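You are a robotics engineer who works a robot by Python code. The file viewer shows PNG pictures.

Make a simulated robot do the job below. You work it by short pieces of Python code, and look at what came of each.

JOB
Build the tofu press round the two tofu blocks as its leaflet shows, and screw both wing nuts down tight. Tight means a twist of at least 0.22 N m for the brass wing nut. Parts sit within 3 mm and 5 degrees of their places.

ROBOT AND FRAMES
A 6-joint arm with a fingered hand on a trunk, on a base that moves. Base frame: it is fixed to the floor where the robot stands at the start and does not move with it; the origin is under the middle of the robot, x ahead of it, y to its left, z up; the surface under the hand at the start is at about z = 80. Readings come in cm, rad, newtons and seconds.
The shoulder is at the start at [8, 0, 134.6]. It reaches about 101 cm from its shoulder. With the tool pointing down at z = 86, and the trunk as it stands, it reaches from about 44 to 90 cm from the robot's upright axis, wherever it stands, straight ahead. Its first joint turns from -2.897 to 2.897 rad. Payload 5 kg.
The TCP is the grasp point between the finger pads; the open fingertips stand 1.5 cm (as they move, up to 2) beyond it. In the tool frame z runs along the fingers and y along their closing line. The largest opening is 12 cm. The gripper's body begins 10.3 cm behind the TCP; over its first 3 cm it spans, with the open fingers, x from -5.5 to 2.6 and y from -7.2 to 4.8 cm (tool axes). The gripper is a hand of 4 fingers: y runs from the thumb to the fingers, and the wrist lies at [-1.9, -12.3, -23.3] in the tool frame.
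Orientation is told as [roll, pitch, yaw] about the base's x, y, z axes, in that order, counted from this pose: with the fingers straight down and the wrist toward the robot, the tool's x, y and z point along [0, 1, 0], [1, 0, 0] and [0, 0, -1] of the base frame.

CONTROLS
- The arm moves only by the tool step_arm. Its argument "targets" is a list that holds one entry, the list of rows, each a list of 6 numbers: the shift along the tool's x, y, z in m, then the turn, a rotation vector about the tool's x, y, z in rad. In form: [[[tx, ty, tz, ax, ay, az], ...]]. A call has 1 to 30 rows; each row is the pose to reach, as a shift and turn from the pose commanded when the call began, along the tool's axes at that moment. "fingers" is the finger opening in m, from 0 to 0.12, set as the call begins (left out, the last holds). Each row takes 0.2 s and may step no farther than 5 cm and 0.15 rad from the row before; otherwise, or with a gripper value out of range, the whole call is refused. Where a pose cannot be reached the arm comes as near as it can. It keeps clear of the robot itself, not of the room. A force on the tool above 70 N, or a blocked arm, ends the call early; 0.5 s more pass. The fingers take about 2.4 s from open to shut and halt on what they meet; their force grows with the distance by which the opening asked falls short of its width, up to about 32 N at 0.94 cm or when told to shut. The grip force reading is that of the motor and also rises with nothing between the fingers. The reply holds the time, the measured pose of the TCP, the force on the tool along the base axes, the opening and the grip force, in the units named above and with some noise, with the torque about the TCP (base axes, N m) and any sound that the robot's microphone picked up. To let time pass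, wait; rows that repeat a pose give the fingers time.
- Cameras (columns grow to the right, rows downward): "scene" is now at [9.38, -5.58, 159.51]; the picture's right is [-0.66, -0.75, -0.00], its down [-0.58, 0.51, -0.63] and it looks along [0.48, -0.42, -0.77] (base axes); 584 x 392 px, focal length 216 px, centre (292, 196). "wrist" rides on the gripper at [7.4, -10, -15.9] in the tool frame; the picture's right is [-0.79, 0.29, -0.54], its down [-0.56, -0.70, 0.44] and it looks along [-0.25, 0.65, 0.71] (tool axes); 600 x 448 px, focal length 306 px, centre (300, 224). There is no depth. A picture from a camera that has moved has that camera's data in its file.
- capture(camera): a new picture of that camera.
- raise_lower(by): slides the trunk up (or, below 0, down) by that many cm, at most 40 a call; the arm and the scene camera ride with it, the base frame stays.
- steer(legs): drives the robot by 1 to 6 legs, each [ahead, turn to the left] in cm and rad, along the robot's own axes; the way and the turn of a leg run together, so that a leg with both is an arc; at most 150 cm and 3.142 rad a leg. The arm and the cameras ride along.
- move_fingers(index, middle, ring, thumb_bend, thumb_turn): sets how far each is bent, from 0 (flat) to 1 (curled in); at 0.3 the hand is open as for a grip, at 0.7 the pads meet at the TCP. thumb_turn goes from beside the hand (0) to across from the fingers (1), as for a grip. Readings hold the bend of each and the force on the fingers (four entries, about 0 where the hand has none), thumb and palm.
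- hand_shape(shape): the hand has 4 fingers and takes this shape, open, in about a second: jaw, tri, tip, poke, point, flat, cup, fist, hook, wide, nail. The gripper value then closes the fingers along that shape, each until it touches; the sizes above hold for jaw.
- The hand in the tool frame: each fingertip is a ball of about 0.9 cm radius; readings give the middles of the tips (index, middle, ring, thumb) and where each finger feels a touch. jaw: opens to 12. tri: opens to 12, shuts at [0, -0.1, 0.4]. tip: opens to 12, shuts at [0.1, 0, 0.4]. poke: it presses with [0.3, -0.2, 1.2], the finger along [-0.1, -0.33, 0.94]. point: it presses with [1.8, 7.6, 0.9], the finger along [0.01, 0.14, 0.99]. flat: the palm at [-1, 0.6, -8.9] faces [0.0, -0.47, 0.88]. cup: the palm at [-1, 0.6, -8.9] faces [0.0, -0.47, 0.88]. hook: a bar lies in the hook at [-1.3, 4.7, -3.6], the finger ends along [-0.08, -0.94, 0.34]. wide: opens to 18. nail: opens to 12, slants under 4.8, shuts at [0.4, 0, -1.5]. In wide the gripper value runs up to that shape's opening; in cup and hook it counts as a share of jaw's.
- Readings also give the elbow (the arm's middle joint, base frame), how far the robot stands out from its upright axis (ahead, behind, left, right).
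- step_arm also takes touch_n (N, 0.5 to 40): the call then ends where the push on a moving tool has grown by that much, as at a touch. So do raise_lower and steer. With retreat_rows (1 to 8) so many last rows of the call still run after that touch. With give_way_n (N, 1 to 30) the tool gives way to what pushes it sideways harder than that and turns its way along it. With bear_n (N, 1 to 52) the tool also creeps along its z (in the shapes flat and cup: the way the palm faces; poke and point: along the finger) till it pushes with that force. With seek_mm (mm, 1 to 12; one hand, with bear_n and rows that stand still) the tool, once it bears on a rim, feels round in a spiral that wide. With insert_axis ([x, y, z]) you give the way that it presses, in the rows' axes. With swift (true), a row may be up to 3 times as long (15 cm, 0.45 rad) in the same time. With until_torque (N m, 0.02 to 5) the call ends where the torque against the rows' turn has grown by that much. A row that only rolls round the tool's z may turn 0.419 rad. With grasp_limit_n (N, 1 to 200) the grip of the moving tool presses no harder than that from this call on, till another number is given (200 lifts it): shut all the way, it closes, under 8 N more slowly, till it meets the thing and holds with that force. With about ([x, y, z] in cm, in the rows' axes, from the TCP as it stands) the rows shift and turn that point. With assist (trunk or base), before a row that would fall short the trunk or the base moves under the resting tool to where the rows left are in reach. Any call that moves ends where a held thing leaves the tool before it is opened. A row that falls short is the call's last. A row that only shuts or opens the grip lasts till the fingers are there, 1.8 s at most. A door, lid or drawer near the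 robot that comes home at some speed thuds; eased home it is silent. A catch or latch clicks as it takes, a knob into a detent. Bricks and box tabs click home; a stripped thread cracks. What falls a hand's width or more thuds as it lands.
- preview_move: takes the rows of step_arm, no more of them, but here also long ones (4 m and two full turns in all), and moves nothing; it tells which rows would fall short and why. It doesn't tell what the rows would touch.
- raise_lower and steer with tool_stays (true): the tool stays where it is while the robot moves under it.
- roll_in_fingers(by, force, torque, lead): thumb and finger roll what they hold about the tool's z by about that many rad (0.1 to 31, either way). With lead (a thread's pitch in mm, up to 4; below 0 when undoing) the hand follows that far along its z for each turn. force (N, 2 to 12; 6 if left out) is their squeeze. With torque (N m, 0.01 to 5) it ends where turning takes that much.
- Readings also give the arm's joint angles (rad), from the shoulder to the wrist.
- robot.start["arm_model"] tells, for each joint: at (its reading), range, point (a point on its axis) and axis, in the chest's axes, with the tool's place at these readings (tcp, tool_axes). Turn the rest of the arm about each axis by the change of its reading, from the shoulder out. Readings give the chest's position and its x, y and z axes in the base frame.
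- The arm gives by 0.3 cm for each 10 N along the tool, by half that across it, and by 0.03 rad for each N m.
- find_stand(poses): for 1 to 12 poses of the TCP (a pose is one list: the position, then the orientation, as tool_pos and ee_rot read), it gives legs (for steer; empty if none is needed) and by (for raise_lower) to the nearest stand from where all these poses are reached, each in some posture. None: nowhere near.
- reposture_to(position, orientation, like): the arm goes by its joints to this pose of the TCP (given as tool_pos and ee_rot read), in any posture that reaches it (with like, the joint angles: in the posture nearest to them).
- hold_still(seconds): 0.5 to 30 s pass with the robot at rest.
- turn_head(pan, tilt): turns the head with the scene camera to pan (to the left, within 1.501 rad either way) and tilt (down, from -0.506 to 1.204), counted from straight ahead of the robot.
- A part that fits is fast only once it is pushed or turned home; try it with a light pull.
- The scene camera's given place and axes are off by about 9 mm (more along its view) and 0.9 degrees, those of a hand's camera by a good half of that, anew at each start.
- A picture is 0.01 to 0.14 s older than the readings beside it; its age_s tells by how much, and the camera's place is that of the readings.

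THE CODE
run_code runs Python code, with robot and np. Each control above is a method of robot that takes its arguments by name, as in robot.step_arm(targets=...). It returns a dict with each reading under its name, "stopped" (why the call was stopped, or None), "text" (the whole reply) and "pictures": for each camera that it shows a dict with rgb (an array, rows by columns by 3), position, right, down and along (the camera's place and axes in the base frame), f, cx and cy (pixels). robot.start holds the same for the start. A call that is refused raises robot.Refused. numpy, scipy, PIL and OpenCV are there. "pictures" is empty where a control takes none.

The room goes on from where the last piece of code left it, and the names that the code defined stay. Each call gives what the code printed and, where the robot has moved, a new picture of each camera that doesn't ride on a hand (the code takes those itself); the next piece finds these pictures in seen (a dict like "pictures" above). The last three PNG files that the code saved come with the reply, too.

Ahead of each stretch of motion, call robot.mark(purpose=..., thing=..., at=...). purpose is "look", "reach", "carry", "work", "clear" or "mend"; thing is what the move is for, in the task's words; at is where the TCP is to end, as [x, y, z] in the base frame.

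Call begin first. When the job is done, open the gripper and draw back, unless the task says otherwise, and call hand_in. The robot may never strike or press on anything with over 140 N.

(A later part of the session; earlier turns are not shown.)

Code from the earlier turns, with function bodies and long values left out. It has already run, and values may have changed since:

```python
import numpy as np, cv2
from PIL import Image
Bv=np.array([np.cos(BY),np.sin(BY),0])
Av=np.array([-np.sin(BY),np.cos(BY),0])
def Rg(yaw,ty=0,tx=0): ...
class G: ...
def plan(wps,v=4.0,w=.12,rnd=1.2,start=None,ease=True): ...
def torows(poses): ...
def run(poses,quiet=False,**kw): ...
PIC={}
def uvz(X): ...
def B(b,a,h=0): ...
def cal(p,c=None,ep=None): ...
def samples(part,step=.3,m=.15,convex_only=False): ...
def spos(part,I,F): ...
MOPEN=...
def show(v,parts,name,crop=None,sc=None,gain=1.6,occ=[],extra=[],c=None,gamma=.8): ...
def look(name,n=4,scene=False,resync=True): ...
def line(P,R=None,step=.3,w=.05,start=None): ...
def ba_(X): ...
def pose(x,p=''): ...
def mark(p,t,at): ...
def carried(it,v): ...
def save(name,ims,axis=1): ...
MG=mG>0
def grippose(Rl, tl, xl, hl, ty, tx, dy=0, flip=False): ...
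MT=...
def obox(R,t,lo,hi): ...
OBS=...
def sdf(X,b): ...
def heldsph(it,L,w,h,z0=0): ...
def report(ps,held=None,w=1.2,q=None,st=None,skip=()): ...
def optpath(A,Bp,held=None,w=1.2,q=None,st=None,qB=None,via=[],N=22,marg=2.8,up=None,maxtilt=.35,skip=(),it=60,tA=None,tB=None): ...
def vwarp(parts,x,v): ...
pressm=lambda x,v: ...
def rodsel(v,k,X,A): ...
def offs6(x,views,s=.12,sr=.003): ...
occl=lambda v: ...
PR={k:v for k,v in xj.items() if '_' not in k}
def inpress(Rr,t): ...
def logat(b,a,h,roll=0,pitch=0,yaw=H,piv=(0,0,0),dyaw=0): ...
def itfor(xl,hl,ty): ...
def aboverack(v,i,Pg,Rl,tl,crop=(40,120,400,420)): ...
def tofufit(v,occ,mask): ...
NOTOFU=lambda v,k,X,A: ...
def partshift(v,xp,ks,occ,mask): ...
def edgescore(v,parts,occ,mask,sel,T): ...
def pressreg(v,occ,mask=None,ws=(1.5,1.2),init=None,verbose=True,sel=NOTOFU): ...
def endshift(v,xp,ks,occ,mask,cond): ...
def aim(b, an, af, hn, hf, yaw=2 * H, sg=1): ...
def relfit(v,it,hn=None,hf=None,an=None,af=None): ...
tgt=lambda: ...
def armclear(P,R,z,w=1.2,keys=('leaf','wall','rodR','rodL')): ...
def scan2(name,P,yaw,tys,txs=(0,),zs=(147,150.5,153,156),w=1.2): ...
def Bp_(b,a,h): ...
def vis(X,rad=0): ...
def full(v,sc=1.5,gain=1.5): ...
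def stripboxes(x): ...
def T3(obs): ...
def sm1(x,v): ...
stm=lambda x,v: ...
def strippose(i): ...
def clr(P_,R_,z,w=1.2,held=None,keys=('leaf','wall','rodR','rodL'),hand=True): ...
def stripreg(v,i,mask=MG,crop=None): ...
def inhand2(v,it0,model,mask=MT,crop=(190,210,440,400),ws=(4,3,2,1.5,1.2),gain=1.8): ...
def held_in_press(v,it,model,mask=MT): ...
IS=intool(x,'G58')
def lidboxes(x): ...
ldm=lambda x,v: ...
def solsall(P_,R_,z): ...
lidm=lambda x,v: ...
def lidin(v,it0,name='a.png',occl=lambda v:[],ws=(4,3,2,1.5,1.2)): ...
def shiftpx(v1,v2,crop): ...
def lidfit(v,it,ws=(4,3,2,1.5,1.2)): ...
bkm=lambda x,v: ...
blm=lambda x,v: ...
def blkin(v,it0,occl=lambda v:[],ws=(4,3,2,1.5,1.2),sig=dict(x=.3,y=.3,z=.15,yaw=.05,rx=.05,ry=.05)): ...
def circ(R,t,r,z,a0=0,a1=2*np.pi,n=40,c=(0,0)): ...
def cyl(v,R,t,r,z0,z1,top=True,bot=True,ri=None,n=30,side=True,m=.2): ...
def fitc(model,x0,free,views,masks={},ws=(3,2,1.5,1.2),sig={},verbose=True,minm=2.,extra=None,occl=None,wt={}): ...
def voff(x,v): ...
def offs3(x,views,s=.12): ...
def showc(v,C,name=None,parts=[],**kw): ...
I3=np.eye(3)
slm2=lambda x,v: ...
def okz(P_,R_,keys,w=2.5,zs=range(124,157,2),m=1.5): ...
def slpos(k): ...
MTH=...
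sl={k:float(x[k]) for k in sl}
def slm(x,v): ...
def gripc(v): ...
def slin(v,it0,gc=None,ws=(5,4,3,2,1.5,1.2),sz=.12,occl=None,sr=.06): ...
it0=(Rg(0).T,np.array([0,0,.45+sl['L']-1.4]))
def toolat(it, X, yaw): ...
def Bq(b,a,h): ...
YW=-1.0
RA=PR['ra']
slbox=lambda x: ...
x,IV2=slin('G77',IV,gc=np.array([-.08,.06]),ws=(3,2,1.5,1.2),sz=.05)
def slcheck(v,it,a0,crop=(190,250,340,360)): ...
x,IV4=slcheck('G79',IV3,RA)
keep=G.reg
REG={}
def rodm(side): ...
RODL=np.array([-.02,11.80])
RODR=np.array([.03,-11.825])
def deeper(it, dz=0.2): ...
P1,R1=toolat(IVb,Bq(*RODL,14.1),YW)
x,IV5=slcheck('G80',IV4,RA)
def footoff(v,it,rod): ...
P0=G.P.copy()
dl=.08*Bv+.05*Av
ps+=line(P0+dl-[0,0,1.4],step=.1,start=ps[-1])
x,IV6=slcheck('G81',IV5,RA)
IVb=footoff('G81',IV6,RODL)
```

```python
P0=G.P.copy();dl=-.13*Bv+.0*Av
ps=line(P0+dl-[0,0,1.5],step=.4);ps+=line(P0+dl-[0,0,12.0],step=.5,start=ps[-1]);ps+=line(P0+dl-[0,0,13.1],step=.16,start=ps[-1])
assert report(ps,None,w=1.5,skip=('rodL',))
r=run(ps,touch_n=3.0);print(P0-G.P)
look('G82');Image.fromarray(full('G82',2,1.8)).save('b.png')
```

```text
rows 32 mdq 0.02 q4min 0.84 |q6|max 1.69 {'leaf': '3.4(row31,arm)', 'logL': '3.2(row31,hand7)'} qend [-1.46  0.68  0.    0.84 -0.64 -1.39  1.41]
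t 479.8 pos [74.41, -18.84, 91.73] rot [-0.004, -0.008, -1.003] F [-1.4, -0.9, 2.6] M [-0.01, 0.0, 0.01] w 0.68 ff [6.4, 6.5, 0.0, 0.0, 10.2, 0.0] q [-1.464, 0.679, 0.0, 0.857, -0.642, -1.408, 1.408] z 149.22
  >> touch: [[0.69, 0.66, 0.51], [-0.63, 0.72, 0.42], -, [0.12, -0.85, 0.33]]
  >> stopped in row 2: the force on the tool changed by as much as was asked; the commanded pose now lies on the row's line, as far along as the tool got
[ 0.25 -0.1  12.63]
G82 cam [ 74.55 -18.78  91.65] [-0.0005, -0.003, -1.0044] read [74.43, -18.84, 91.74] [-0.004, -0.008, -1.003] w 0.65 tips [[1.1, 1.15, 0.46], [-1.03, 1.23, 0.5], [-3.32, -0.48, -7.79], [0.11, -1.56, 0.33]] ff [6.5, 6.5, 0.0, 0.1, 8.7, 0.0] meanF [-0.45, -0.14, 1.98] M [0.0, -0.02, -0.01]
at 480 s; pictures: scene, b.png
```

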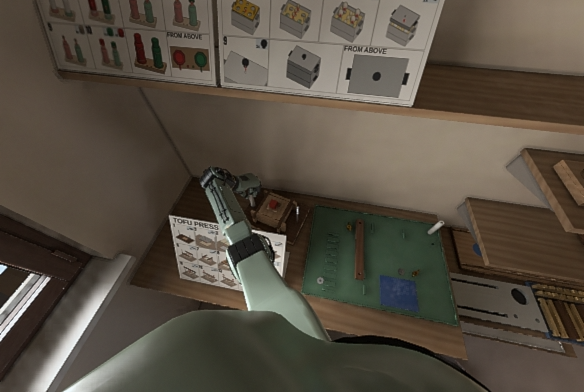

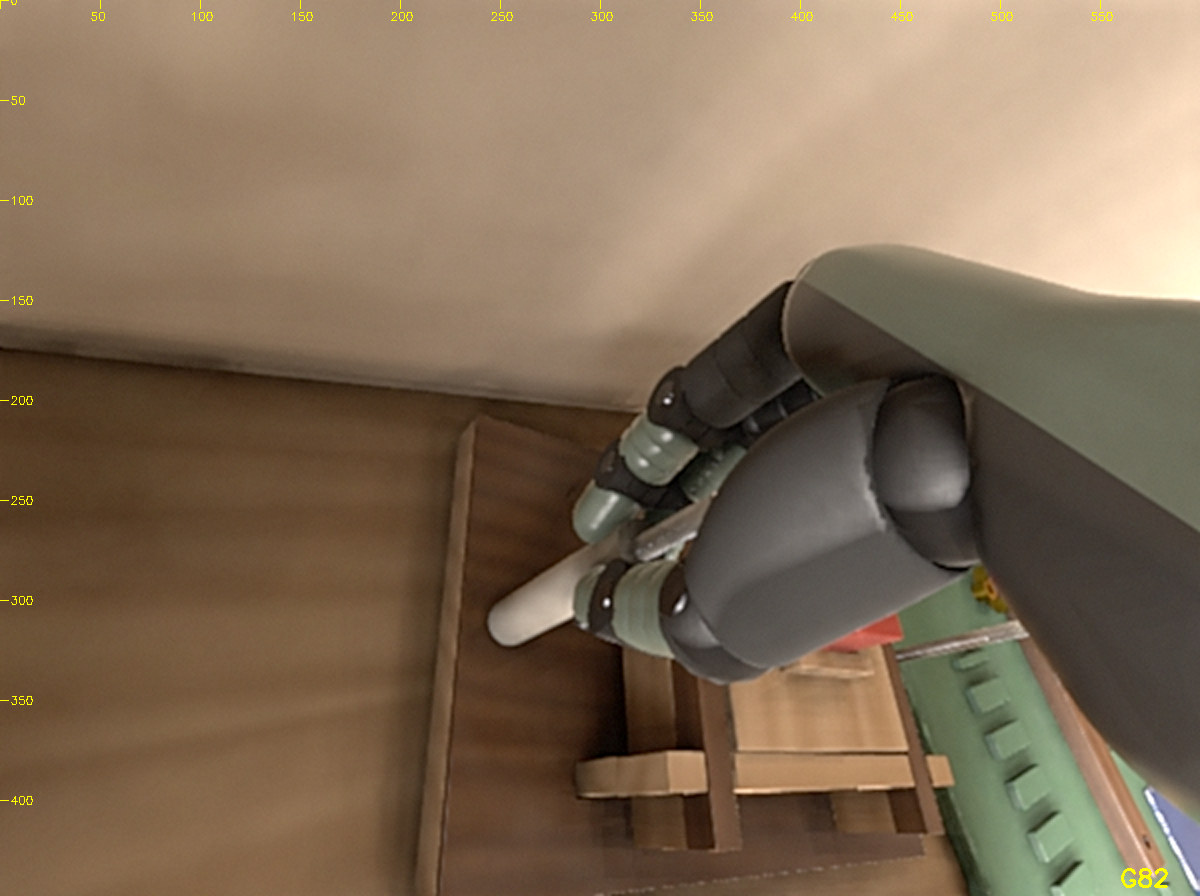

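```python
RgL=Rg(-1.2);GD=1.15;Pg=slpos(1)+[0,0,sl['L']-GD]-RgL@[0,.1,.45]
OBS['slL']=obox(I3,B(0,RA,0),[-1,-1,0],[1,1,9.75])
A=(G.P+[0,0,7.8],G.R);Bp=(Pg+[0,0,5.3],RgL)
wp=optpath(A,Bp,None,w=3.2,via=[(B(2,-12,18),Rg(-1.1))],N=26,marg=3.0)
p0=[(G.P,G.R)]*1+line(G.P+[0,0,1.0],step=.5)
ps=p0+plan(wp+[(Pg+[0,0,3.2],RgL)],3.8,.135,.8,start=p0[-1]);print(report(ps,None,w=3.0));print(np.round([ba_(p[0]) for p in ps[:9]],1).tolist())
tx=robot.preview_move(targets=[torows(ps[-27:]+[(Pg-[0,0,.3],RgL)])])['text'][:100];print(tx,len(ps))
```

```text
opt cost 36.7 pen 0.03
rows 29 mdq 0.14 q4min 0.69 |q6|max 1.66 {'logB': '3.8(row0,hand7)', 'rodR': '3.4(row11,hand0)', 'rodL': '0.7(row0,hand17)', 'sl1': '1.4(row28,hand6)', 'shelfR': '3.0(row28,hand14)', 'leaf': '3.7(row0,arm)', 'logL': '3.2(row0,hand7)', 'slL': '0.2(row2,hand0)'} qend [-0.07  0.79  0.    0.69 -0.12 -0.84  0.2 ]
True
[[-0.1, 12.0, 8.9], [-0.1, 12.0, 9.4], [-0.1, 12.0, 9.9], [-0.1, 12.0, 11.1], [-0.1, 11.9, 14.3], [0.3, 10.3, 16.5], [1.2, 6.8, 16.8], [2.2, 3.1, 16.8], [3.2, -0.6, 16.8]]
every row is in reach
fingertips at the last pose, as now bent (base frame): [[47.1, -98.4, 89.5], [ 29
at 480 s; pictures: scene
```

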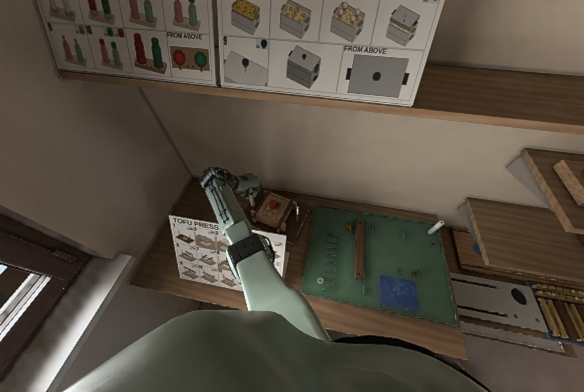

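```python
A=(G.P+[0,0,8.3],G.R)
wp=optpath(A,Bp,None,w=3.2,via=[(B(2,-12,18),Rg(-1.1))],N=26,marg=3.0)
ps=p0+plan(wp+[(Pg+[0,0,3.2],RgL)],3.8,.135,.8,start=p0[-1]);assert report(ps,None,w=3.0) and len(ps)<=30
mark('clear','first sleeve',ps[5][0])
r=run(ps[:6],fingers=.031,quiet=True);assert not r['stopped']
mark('reach','second sleeve',Pg)
r=run(ps[6:])
look('G83')
m1=lambda x,v:cyl(v,I3,slpos(1)+[x['x'],x['y'],x['z']],sl['r'],0,sl['L'],ri=sl['ri'])
x=fitc(m1,dict(x=0,y=0,z=0),['x','y','z'],['G83'],{'G83':MTH},ws=(5,4,3,2,1.5,1.2),sig=dict(x=.3,y=.3,z=.1));d=np.array([x[k] for k in 'xyz'])
showc('G83',m1(x,'G83'),'a.png',gain=1.0,gamma=1,sc=7);print(((slpos(1)+d+[0,0,sl['L']])-G.P)@G.R)
```

```text
opt cost 36.8 pen 0.03
rows 29 mdq 0.14 q4min 0.69 |q6|max 1.67 {'logB': '3.8(row0,hand7)', 'rodR': '3.8(row11,hand0)', 'rodL': '0.7(row0,hand17)', 'sl1': '1.4(row28,hand6)', 'shelfR': '3.0(row28,hand14)', 'leaf': '3.7(row0,arm)', 'logL': '3.2(row0,hand7)', 'slL': '0.2(row2,hand0)'} qend [-0.07  0.79  0.    0.69 -0.12 -0.84  0.2 ]
t 488.1 pos [45.5, -97.69, 93.48] rot [-0.004, -0.005, -1.199] F [-0.3, -0.5, 0.4] M [-0.02, -0.02, -0.03] w 3.07 ff [0.1, 0.1, 0.0, 0.0, 0.0, 0.0] q [-0.068, 0.778, 0.0, 0.723, -0.117, -0.859, 0.188] z 149.22
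G83 cam [ 45.71 -97.81  93.58] [-0.0041, -0.0039, -1.1985] read [45.53, -97.69, 93.47] [-0.004, -0.005, -1.199] w 3.07 tips [[1.1, 2.52, 0.41], [-1.12, 2.32, 0.51], [-3.29, -0.89, -6.69], [0.05, -2.61, 0.46]] ff [0.0, 0.0, 0.1, 0.0, 0.0, 0.1] meanF [0.15, 0.3, 0.26] M [0.01, 0.02, -0.02]
x=0.160(0.029) y=-0.114(0.067) z=0.032(0.092) {'G83': (119, 0.24)}
[0.21 0.1  2.98]
at 489 s; pictures: scene, a.png
```

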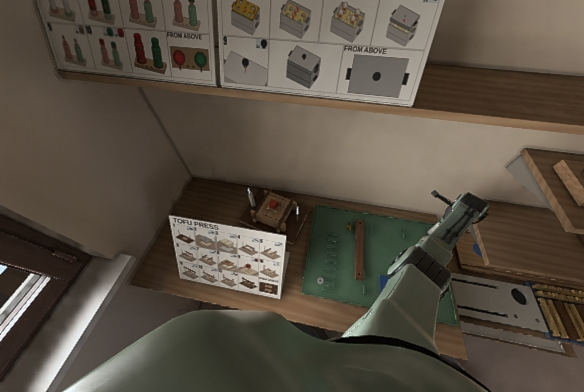

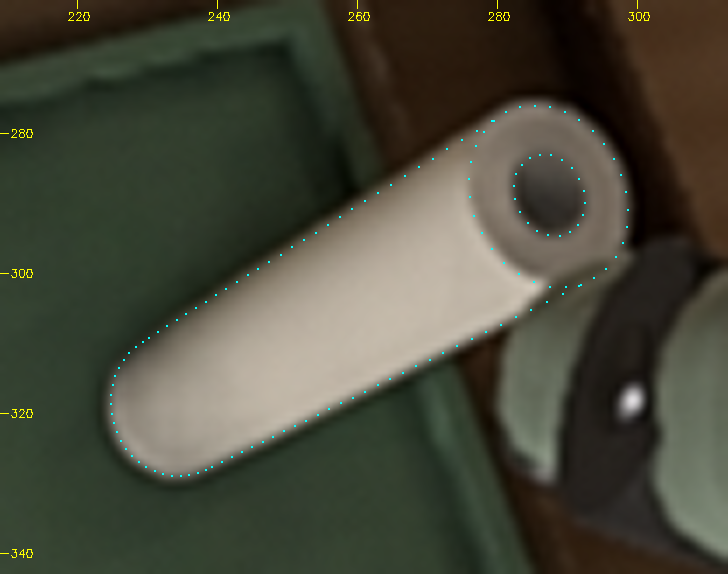

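```python
GD=1.2;Pg=slpos(1)+d+[0,0,sl['L']-GD]-RgL@[0,.1,.45]
P0=Pg+[0,0,2.6]
r=run(line(P0,RgL,step=.5)+line(Pg,RgL,step=.5,start=(P0,RgL)),touch_n=2.5);assert not r['stopped']
r=run([(G.P,G.R)]*2,fingers=0.0,grasp_limit_n=6);print(r['fingertips'])
mark('carry','second sleeve',B(0,-11.83,8.9))
P0=G.P.copy();r=run(line(P0+[0,0,2.0],step=.7))
look('G84');x,IV=slin('G84',(it0[0],np.array([0,0,.45+sl['L']-1.25])));showc('G84',slm(x,'G84'),'a.png',gain=1.2,gamma=.9,sc=9);
```

```text
t 490.8 pos [45.73, -97.71, 89.84] rot [0.003, 0.002, -1.2] F [0.3, -0.9, -0.3] M [0.03, 0.0, -0.02] w 3.07 ff [0.0, 0.1, 0.0, 0.0, 0.0, 0.0] q [-0.068, 0.86, 0.0, 0.45, -0.136, -0.677, 0.222] z 149.22
t 492.3 pos [45.72, -97.69, 89.85] rot [0.001, 0.002, -1.2] F [0.8, -0.1, 0.5] M [-0.02, 0.02, -0.01] w 0.94 ff [2.3, 2.3, 0.0, 0.0, 4.1, 0.0] q [-0.068, 0.86, 0.0, 0.45, -0.136, -0.677, 0.222] z 149.22
  >> mean force: [0.06, -0.02, 0.24]
  >> touch: [[0.86, 0.86, 0.53], [-0.53, 0.59, 0.51], -, [0.19, -0.81, 0.41]]
[[1.07, 1.5, 0.57], [-1.07, 1.03, 0.45], [-3.25, -0.81, -6.94], [0.05, -1.69, 0.25]]
t 493.4 pos [45.91, -97.67, 91.81] rot [0.001, 0.002, -1.2] F [-0.2, 1.1, 0.3] M [-0.01, -0.01, 0.01] w 0.65 ff [2.9, 2.6, 0.0, 0.0, 5.2, 0.1] q [-0.07, 0.812, 0.0, 0.611, -0.122, -0.787, 0.204] z 149.22
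  >> touch: [[0.76, 0.96, 0.5], [-0.56, 0.66, 0.51], -, [0.25, -0.74, 0.42]]
G84 cam [ 45.91 -97.62  91.85] [0.0005, 0.0038, -1.1995] read [45.92, -97.64, 91.8] [0.001, 0.002, -1.2] w 0.61 tips [[1.18, 1.59, 0.49], [-1.17, 1.05, 0.5], [-3.37, -0.6, -7.5], [0.02, -1.52, 0.32]] ff [3.1, 3.2, 0.0, 0.0, 5.2, 0.0] meanF [0.17, 0.19, -0.63] M [-0.01, 0.01, 0.01]
x=45.948(0.038) y=-97.667(0.060) z=82.819(0.064) rx=-0.033(0.006) ry=0.010(0.007) {'G84': (95, 0.15)}
gc [0.28 0.15] axis in tool [ 0.03  0.01 -1.  ] bottom [0.02 0.1  9.04] top [ 0.34  0.15 -0.7 ]
at 494 s; pictures: scene, a.png
```

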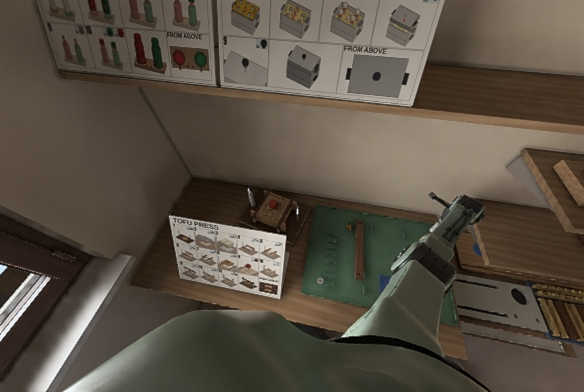

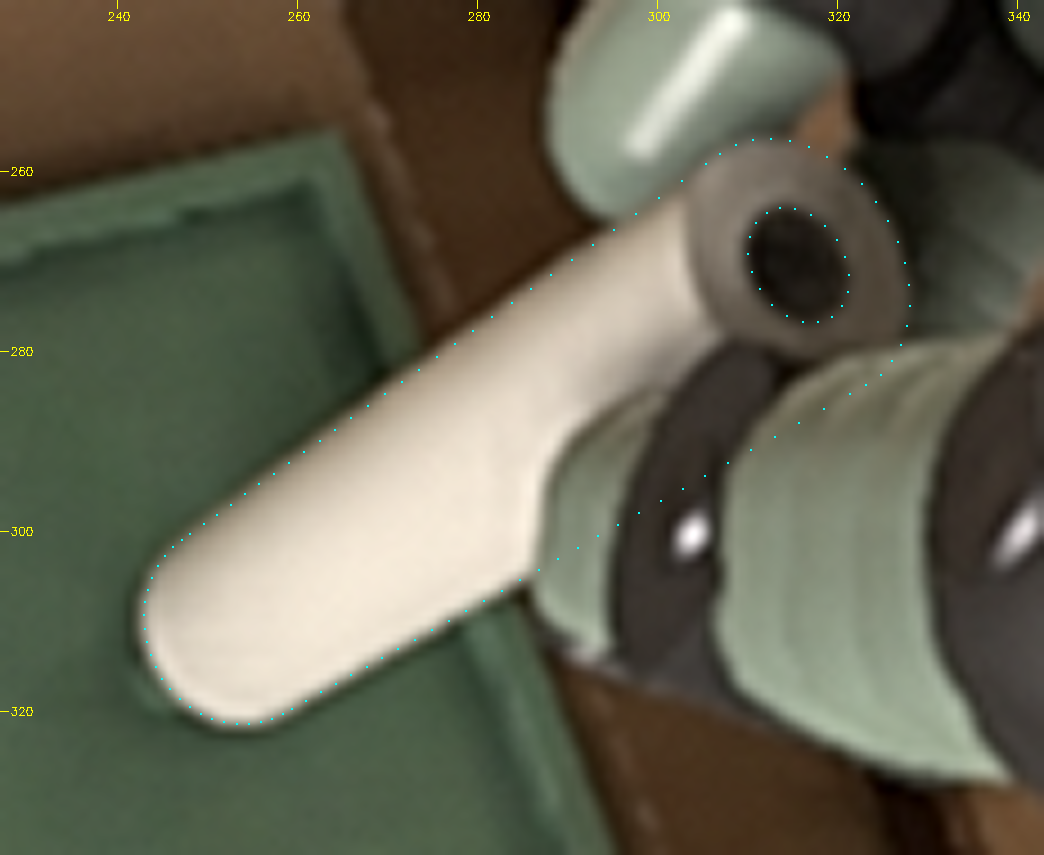

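```python
del OBS['sl1'];G.reg=pose(PR)
held=heldsph(IV,1.9,1.9,9.74);YW=-0.25
Pt,Rt=toolat(IV,Bq(*RODR,14.9),YW);P2,R2=toolat(IV,Bq(*RODR,16.3),YW)
wp=optpath((G.P,G.R),(P2,R2),held,w=1.5,up=IV[0][:,2],via=[toolat(IV,Bq(2,-22,15.5),-.5)],N=24,marg=2.8,maxtilt=.1)
ps=plan(wp[1:],3.4,.11,1.2);ps+=line(Pt,Rt,step=.7,start=ps[-1])
assert report(ps,held,w=1.5);print(np.round([ba_(p[0]) for p in ps[-8:]],1).tolist())
assert report(line(Pt-[0,0,15],Rt,step=2,start=(Pt,Rt)),None,w=3,q=G.qend,skip=('rodR',))
r=run(ps)
def slcheck(v,it,rod,crop=(190,250,340,360)):
    x0=carried(it,v);xp=pressreg(v,slbox(x0),MG|MT,verbose=True)
    x,i2=slin(v,it,gc=gripc(v),ws=(5,4,3,2,1.5,1.2),sz=.03)
    Rr,t=inpress(*pose(x));print('axis',Rr[:,2]*10)
    show(v,pressm(xp,v),'a.png',extra=[slm(x,v)[:,:3]],crop=crop,gain=1.6,occ=slbox(x));return i2,footoff(v,i2,rod)
look('G85');IV2,IVb=slcheck('G85',IV,RODR)
```

```text
opt cost 24.5 pen 0.00
rows 23 mdq 0.16 q4min 0.66 |q6|max 1.67 {'desk': '1.2(row0,held)', 'rodR': '0.6(row22,held)', 'shelfR': '3.7(row0,hand14)'} qend [-0.93  0.24  0.    2.05 -0.01 -1.63  0.07]
[[5.0, -23.6, 22.1], [3.7, -20.6, 23.0], [2.4, -17.6, 23.8], [1.1, -14.7, 24.6], [0.3, -12.8, 25.1], [0.0, -12.2, 25.3], [0.0, -12.2, 24.6], [0.0, -12.2, 23.9]]
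rows 8 mdq 0.05 q4min 1.75 |q6|max 1.58 {'logB': '3.8(row7,hand6)', 'leaf': '3.9(row7,arm)', 'logR': '3.5(row7,hand6)'} qend [-0.93  0.1   0.    1.75 -0.01 -1.2   0.07]
t 499.0 pos [60.81, -38.59, 106.37] rot [0.028, -0.013, -0.25] F [0.2, -0.3, -1.1] M [-0.02, -0.03, -0.01] w 0.92 ff [3.6, 3.4, 0.0, 0.0, 4.8, 0.0] q [-0.934, 0.227, 0.0, 2.049, -0.016, -1.618, 0.063] z 149.22
  >> touch: [[0.88, 0.84, 0.51], [-0.54, 0.56, 0.37], -, [0.2, -0.73, 0.33]]
G85 cam [ 60.85 -38.66 106.39] [0.0269, -0.0109, -0.2505] read [60.8, -38.6, 106.39] [0.028, -0.014, -0.251] w 0.92 tips [[1.12, 1.67, 0.57], [-1.14, 0.8, 0.34], [-3.23, -0.51, -7.77], [0.07, -1.5, 0.27]] ff [3.7, 3.4, 0.0, 0.1, 4.9, 0.0] meanF [0.23, -0.12, -0.47] M [-0.01, -0.02, 0.01]
G85_x=0.013(0.040) G85_y=0.034(0.039) G85_z=-0.042(0.044) G85_i=-0.002(0.002) G85_j=-0.003(0.002) G85_k=0.001(0.001) {'G85': (2407, 0.37)}
x=60.904(0.052) y=-38.408(0.065) z=97.356(0.030) rx=-0.020(0.009) ry=0.017(0.009) {'G85': (77, 0.4)}
gc [0.43 0.14] axis in tool [ 0.05  0.03 -1.  ] bottom [ 0.02 -0.11  9.03] top [ 0.47  0.17 -0.69]
axis [ 0.12  0.24 10.  ]
foot rel. rod (bias corrected) [-0.06 -0.12 14.48]
at 499 s; pictures: scene, a.png
```

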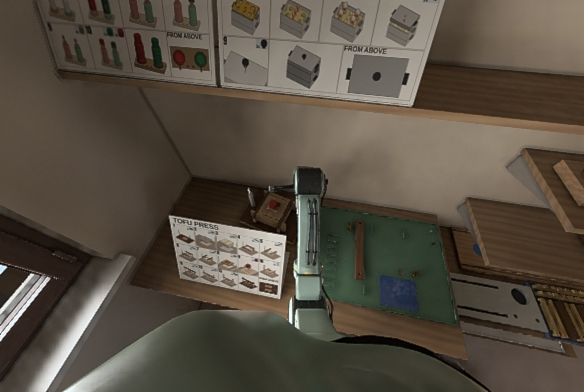

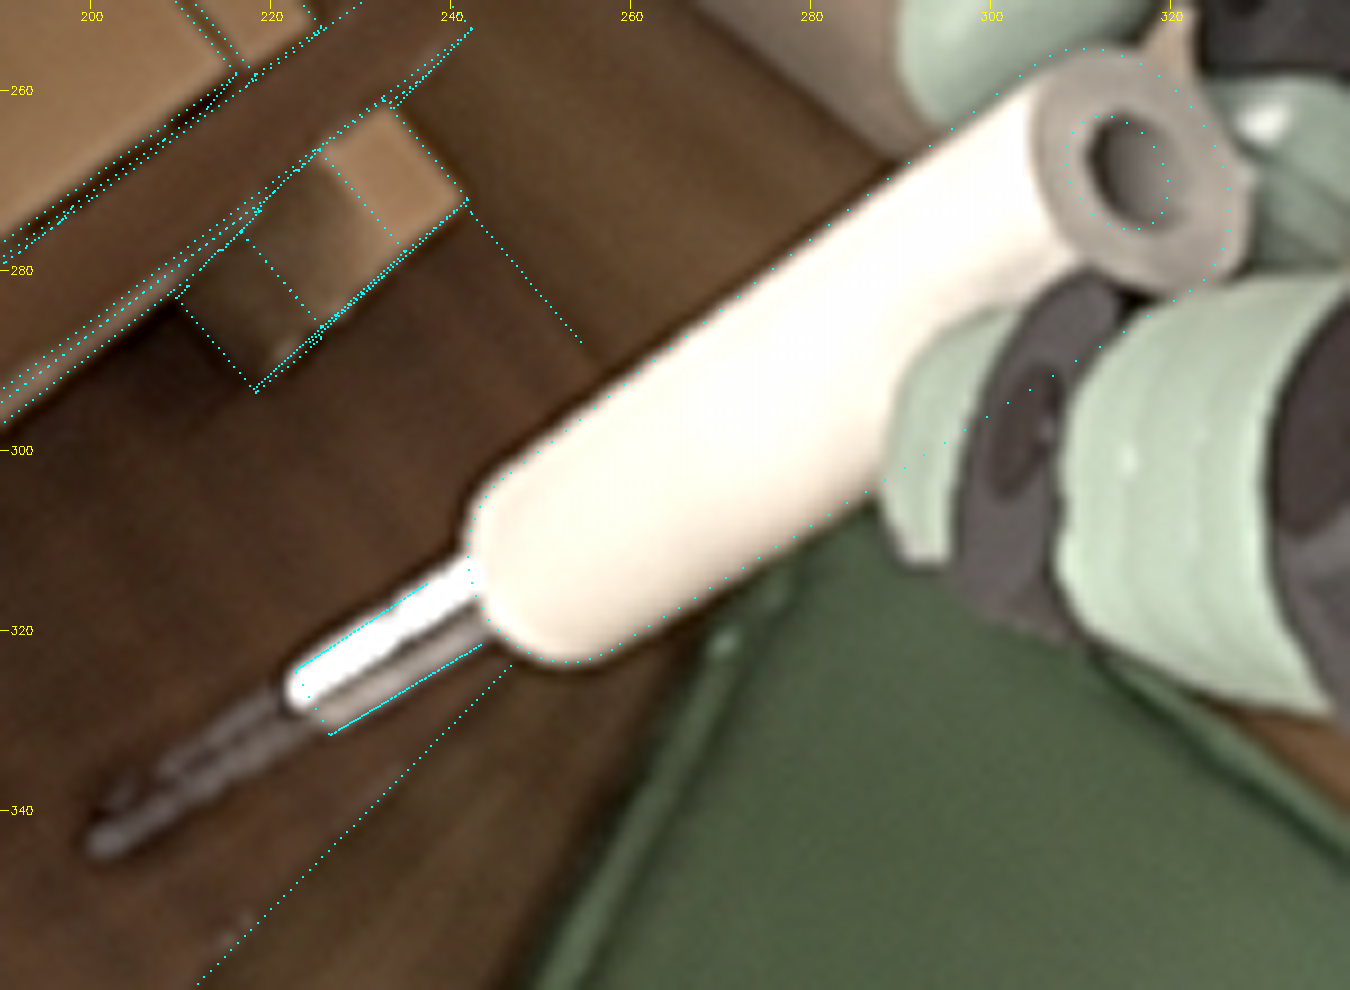

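```python
P0=G.P.copy();dl=.06*Bv+.11*Av
ps=line(P0+dl-[0,0,.4],step=.2);ps+=line(P0+dl-[0,0,1.9],step=.12,start=ps[-1])
r=run(ps,touch_n=1.8)
look('G86');IV3,IVb=slcheck('G86',IV2,RODR)
```

```text
t 501.7 pos [60.89, -38.58, 105.54] rot [0.028, -0.014, -0.251] F [0.7, -0.4, 0.7] M [-0.02, -0.01, -0.02] w 0.75 ff [4.2, 2.3, 0.0, 0.0, 4.9, 0.1] q [-0.934, 0.218, 0.0, 2.033, -0.016, -1.592, 0.065] z 149.22
  >> touch: [[0.87, 0.87, 0.54], [-0.51, 0.6, 0.47], -, [0.05, -0.69, 0.41]]
  >> stopped in row 8: the force on the tool changed by as much as was asked; the commanded pose now lies on the row's line, as far along as the tool got
G86 cam [ 61.04 -38.66 105.53] [0.0281, -0.0109, -0.2514] read [60.84, -38.64, 105.51] [0.028, -0.012, -0.252] w 0.65 tips [[1.08, 1.45, 0.41], [-1.18, 0.89, 0.41], [-3.23, -0.51, -7.77], [0.0, -1.46, 0.39]] ff [4.6, 2.7, 0.0, 0.0, 5.2, 0.1] meanF [-0.08, 0.08, 0.36] M [0.03, -0.01, 0.0]
G86_x=0.061(0.039) G86_y=0.032(0.038) G86_z=-0.031(0.043) G86_i=-0.002(0.002) G86_j=-0.003(0.002) G86_k=0.000(0.001) {'G86': (2403, 0.39)}
x=61.236(0.055) y=-38.385(0.058) z=96.505(0.029) rx=0.002(0.007) ry=0.001(0.009) {'G86': (94, 0.37)}
gc [0.27 0.09] axis in tool [ 0.03  0.01 -1.  ] bottom [0.06 0.02 9.03] top [ 0.32  0.13 -0.71]
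axis [ 0.04 -0.01 10.  ]
foot rel. rod (bias corrected) [ 0.17  0.06 13.62]
at 502 s; pictures: scene, a.png
```

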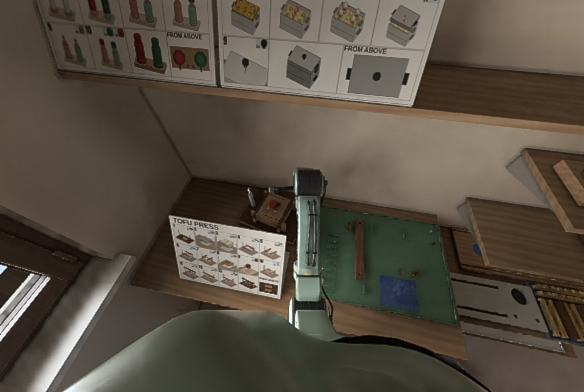

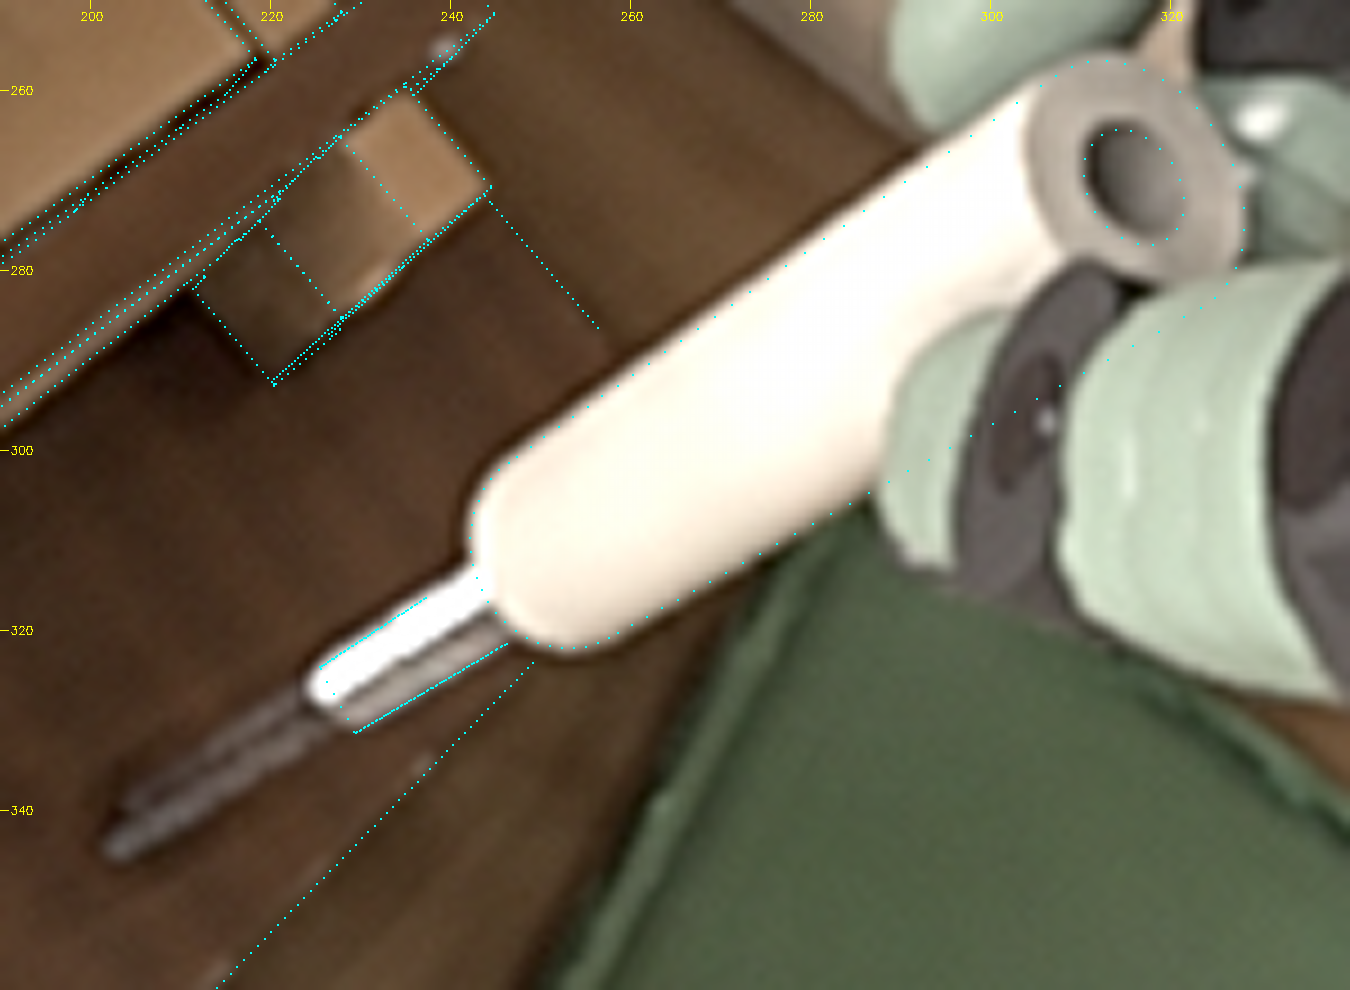

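```python
P0=G.P.copy();dl=-.09*Bv-.08*Av
ps=[(P0+[0,0,.15],G.R),(P0+dl+[0,0,.15],G.R)];ps+=line(P0+dl-[0,0,1.2],step=.1,start=ps[-1])
r=run(ps,touch_n=2.0)
look('G87');IV4,IVb=slcheck('G87',IV3,RODR)
```

```text
t 505.6 pos [60.83, -38.67, 104.47] rot [0.028, -0.012, -0.252] F [0.0, 0.1, -0.5] M [0.01, 0.03, 0.0] w 0.65 ff [4.6, 2.7, 0.0, 0.0, 5.2, 0.0] q [-0.934, 0.201, 0.0, 2.019, -0.016, -1.56, 0.065] z 149.22
  >> touch: [[0.86, 0.87, 0.57], [-0.53, 0.65, 0.36], -, [0.19, -0.71, 0.39]]
G87 cam [ 60.89 -38.61 104.51] [0.027, -0.0096, -0.2512] read [60.83, -38.67, 104.48] [0.029, -0.013, -0.249] w 0.65 tips [[1.08, 1.45, 0.41], [-1.18, 0.89, 0.41], [-3.23, -0.51, -7.77], [0.0, -1.46, 0.39]] ff [4.7, 2.6, 0.1, 0.1, 5.2, 0.1] meanF [-0.26, -0.15, -0.61] M [0.0, 0.01, 0.01]
G87_x=0.038(0.040) G87_y=0.073(0.036) G87_z=-0.046(0.042) G87_i=-0.001(0.002) G87_j=-0.002(0.002) G87_k=0.001(0.001) {'G87': (2404, 0.41)}
x=61.077(0.053) y=-38.343(0.055) z=95.493(0.028) rx=0.000(0.007) ry=0.001(0.008) {'G87': (95, 0.34)}
gc [0.27 0.09] axis in tool [ 0.03  0.01 -1.  ] bottom [0.06 0.03 9.03] top [ 0.32  0.13 -0.71]
axis [ 0.03  0.   10.  ]
foot rel. rod (bias corrected) [ 0.06 -0.02 12.62]
at 506 s; pictures: scene, a.png
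```

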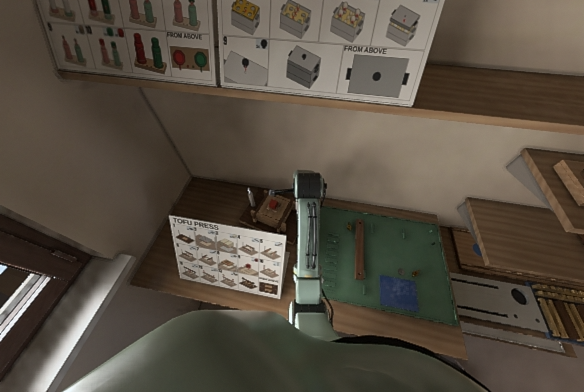

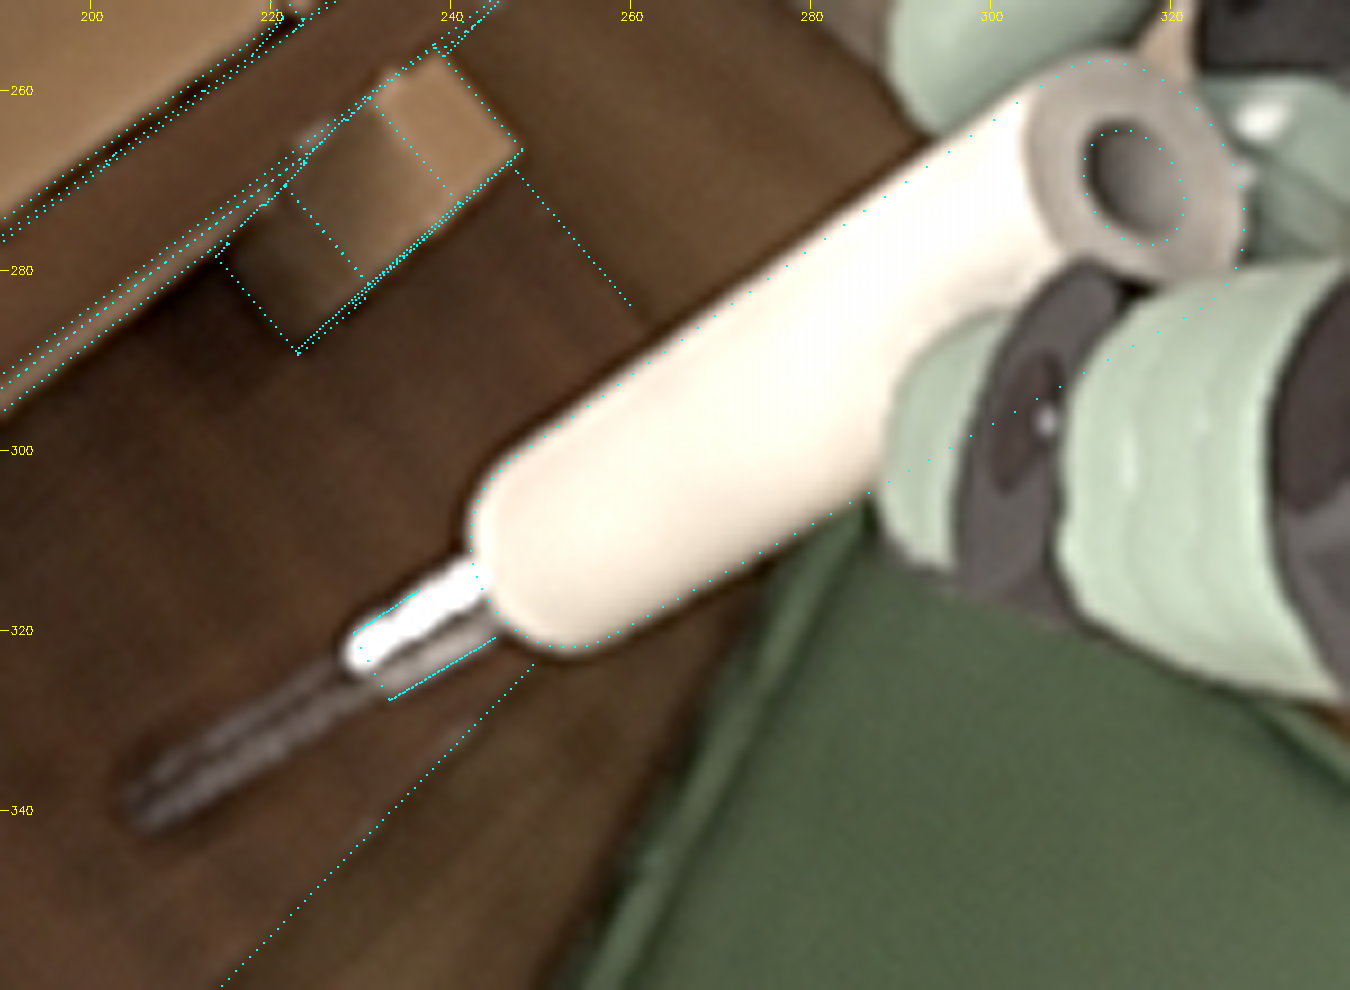

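```python
P0=G.P.copy()
ps=line(P0-[0,0,12.1],step=.505);ps+=line(P0-[0,0,13.1],step=.17,start=ps[-1]);print(len(ps))
r=run(ps,touch_n=2.5);print(P0-G.P)
look('G88');Image.fromarray(full('G88',2,1.6)).save('b.png')
```

```text
30
t 512.7 pos [60.8, -38.69, 91.76] rot [0.029, -0.013, -0.249] F [-0.1, 0.0, 1.7] M [0.03, 0.01, 0.0] w 0.64 ff [4.5, 1.3, 0.0, 0.0, 5.0, 0.1] q [-0.934, 0.093, 0.0, 1.761, -0.017, -1.196, 0.072] z 149.23
  >> touch: [[1.01, 0.84, 0.56], [-0.39, 0.62, 0.4], -, [0.22, -0.69, 0.39]]
  >> stopped in row 30: the force on the tool changed by as much as was asked; the commanded pose now lies on the row's line, as far along as the tool got
[ 0.09  0.08 12.75]
G88 cam [ 60.89 -38.69  91.73] [0.0269, -0.0117, -0.2514] read [60.83, -38.7, 91.73] [0.029, -0.013, -0.249] w 0.83 tips [[1.21, 1.48, 0.53], [-1.18, 0.89, 0.41], [-3.31, -0.51, -7.54], [-0.01, -1.53, 0.3]] ff [4.0, 1.4, 0.1, 0.0, 4.3, 0.0] meanF [-0.11, 0.33, 1.3] M [0.0, -0.04, 0.01]
at 513 s; pictures: scene, b.png
```

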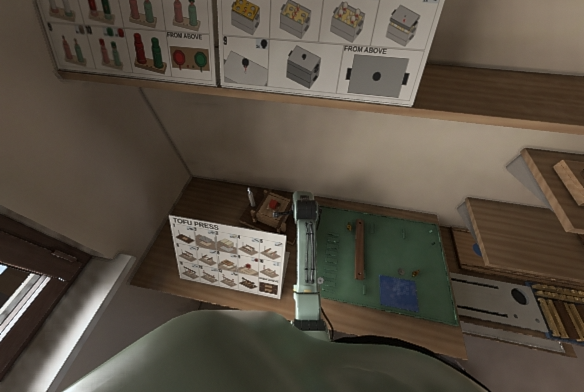

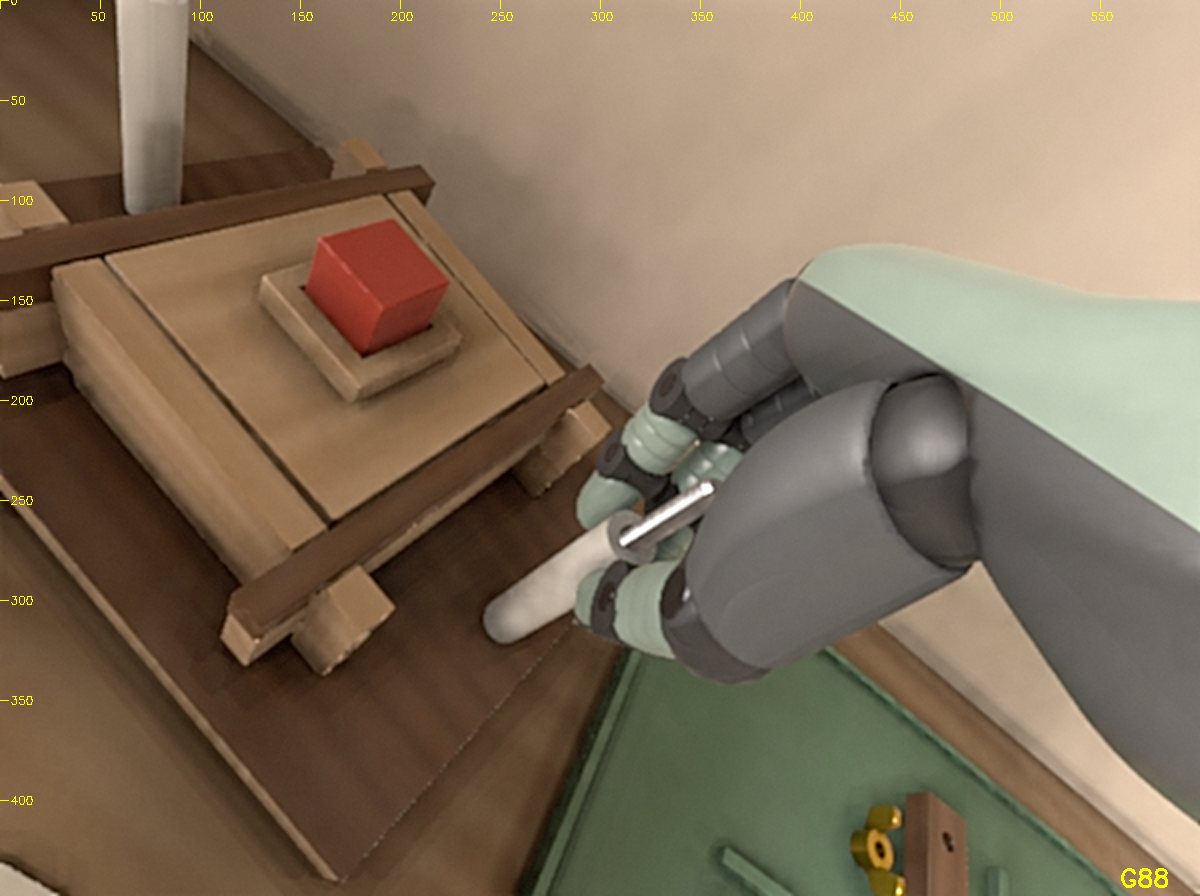

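```python
h1=np.array([33.8,-58.59,82.3]);h2=np.array([55.81,-67.17,82.3]);e=h2-h1
br=dict(x=(h1[0]+h2[0])/2,y=(h1[1]+h2[1])/2,z=80.85,yaw=float(np.arctan2(e[1],e[0])),L=28.,W=3.0,T=1.45,p=11.82,rh=.48)
def edgesC(parts,v,step=.3):
    c=cal(PIC[v])['position'];o=[]
    for pt in parts:
        I,F,A=samples(pt,step);o.append(np.c_[spos(pt,I,F),pt[0].T[A]])
    return np.vstack(o)
def boxC(v,R,t,L,W,T,nL=60,nW=10,nT=5):
    c=(cal(PIC[v])['position']-t)@R;o=[];half=np.array([L/2,W/2,T/2]);c=c-[0,0,T/2];ns=(nL,nW,nT)
    for ax in range(3):
        o1,o2=[k for k in range(3) if k!=ax]
        for s1 in(-1,1):
            for s2 in(-1,1):
                X=np.zeros((ns[ax],3));X[:,ax]=np.linspace(-1,1,ns[ax])*(half[ax]-.2);X[:,o1]=s1*half[o1];X[:,o2]=s2*half[o2];X[:,2]+=T/2
                key=(v,ax,s1,s2,round(L));vis_=VISC.setdefault(key,bool(s1*c[o1]>half[o1] or s2*c[o2]>half[o2]))
                if vis_: o.append(np.c_[X@R.T+t,np.tile(R[:,ax],(ns[ax],1))])
    return np.vstack(o)
VISC={}
def barC(x,v,s=None):
    s=s or x;R,t=pose(x);t=t+voff(x,v)
    return np.vstack([boxC(v,R,t,28. if False else s['L'],s['W'],s['T'])]+[circ(R,t,s['rh'],s['T'],n=24,c=(k*s['p'],0)) for k in(-1,1)])
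save('a.png',[showc(v,barC(br,v),sc=3,gain=1.4) for v in ('T11','G63','G51')])
save('b.png',[showc(v,barC(br,v),sc=3,gain=1.4) for v in ('G57','G22','G88','T1')])
```

```text
at 513 s; pictures: a.png
```

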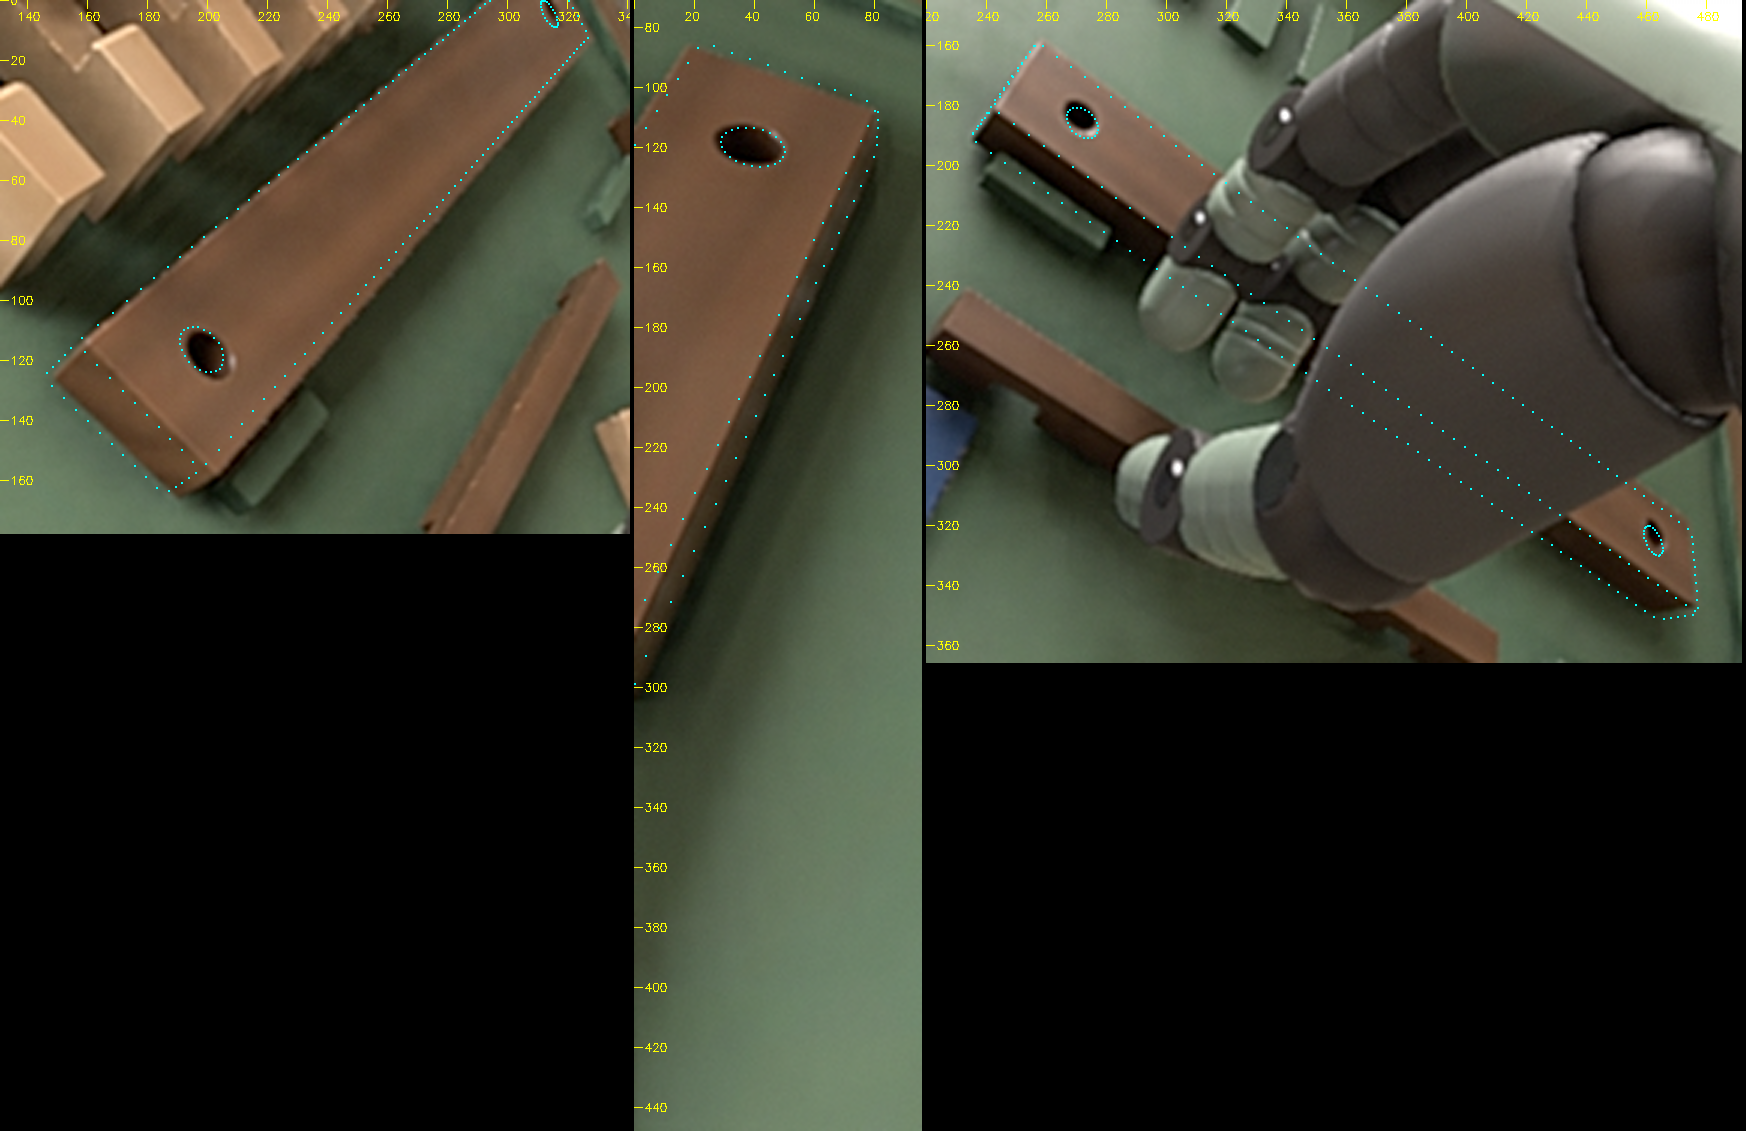

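```python
vs=['T10','T11','G63','G51','G52','G57','G88','T1','G43'];MS={'T10':MOPEN,'T11':MOPEN,'T1':MOPEN,'G51':MG,'G52':MG|MT,'G43':MG,'G88':MG|MT}
x,ks,s2=offs3(br,vs);s2.update(z=.04,L=.3,W=.2,T=.2,p=.1,rh=.1)
x=fitc(barC,x,list(br)+ks,vs,MS,ws=(4,3,2,1.5,1.2),sig=s2);br={k:float(x[k]) for k in br}
save('a.png',[showc(v,barC(x,v),sc=2.5,gain=1.4) for v in ('T11','G51','G57')])
Rr_,tr_=pose(br);print(uvz(tr_))
for xl in (0,):
    P_,R_=grippose(Rr_,tr_,xl,1.05,0,0,flip=True)
    print('pick thumb-right',[(z,(lambda c:c and (c[0],c[2][3],c[2][5]))(clr(P_,R_,z,w=4))) for z in (156,154,152,149)])
    for h in (14.5,9.75):
        for tx in (0,):
            P_,R_=grippose(*logat(0,0,h),xl,1.05,0,tx)
            print('place',h,[(z,(lambda c:c and (c[0],c[2][3],c[2][5]))(clr(P_,R_,z,w=3))) for z in (156,154,152,149)])
```

```text
x=44.752(0.053) y=-62.869(0.045) z=80.860(0.036) yaw=-0.367(0.001) L=27.625(0.079) W=3.214(0.022) T=1.532(0.043) p=11.822(0.036) rh=0.481(0.013) {'T10': (198, 0.2), 'T11': (177, 0.3), 'G63': (93, 0.28), 'G51': (152, 0.32), 'G52': (152, 0.3), 'G57': (60, 0.29), 'G88': (69, 0.3), 'T1': (128, 0.32), 'G43': (65, 0.14)}
[ 64.54 -42.31  80.86]
pick thumb-right [(156, None), (154, ([26.3, 16.4, 23.1, 46.9], np.float64(0.45), np.float64(-1.5))), (152, ([24.3, 16.4, 23.1, 46.9], np.float64(0.65), np.float64(-1.61))), (149, ([22.6, 16.4, 23.1, 46.9], np.float64(0.84), np.float64(-1.72)))]
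place 14.5 [(156, ([7.5, 10.1, 8.8, 9.7], np.float64(1.49), np.float64(-1.32))), (154, ([6.8, 10.1, 8.8, 9.7], np.float64(1.54), np.float64(-1.37))), (152, ([6.0, 10.1, 8.8, 9.7], np.float64(1.59), np.float64(-1.42))), (149, ([4.7, 10.1, 8.8, 9.7], np.float64(1.65), np.float64(-1.49)))]
place 9.75 [(156, ([4.5, 10.0, 6.9, 9.5], np.float64(1.36), np.float64(-1.19))), (154, ([3.9, 10.0, 6.9, 9.5], np.float64(1.42), np.float64(-1.24))), (152, ([3.2, 10.0, 6.9, 9.5], np.float64(1.47), np.float64(-1.3))), (149, ([2.1, 10.0, 6.9, 9.4], np.float64(1.55), np.float64(-1.37)))]
at 513 s; pictures: none, as the robot has not moved
```

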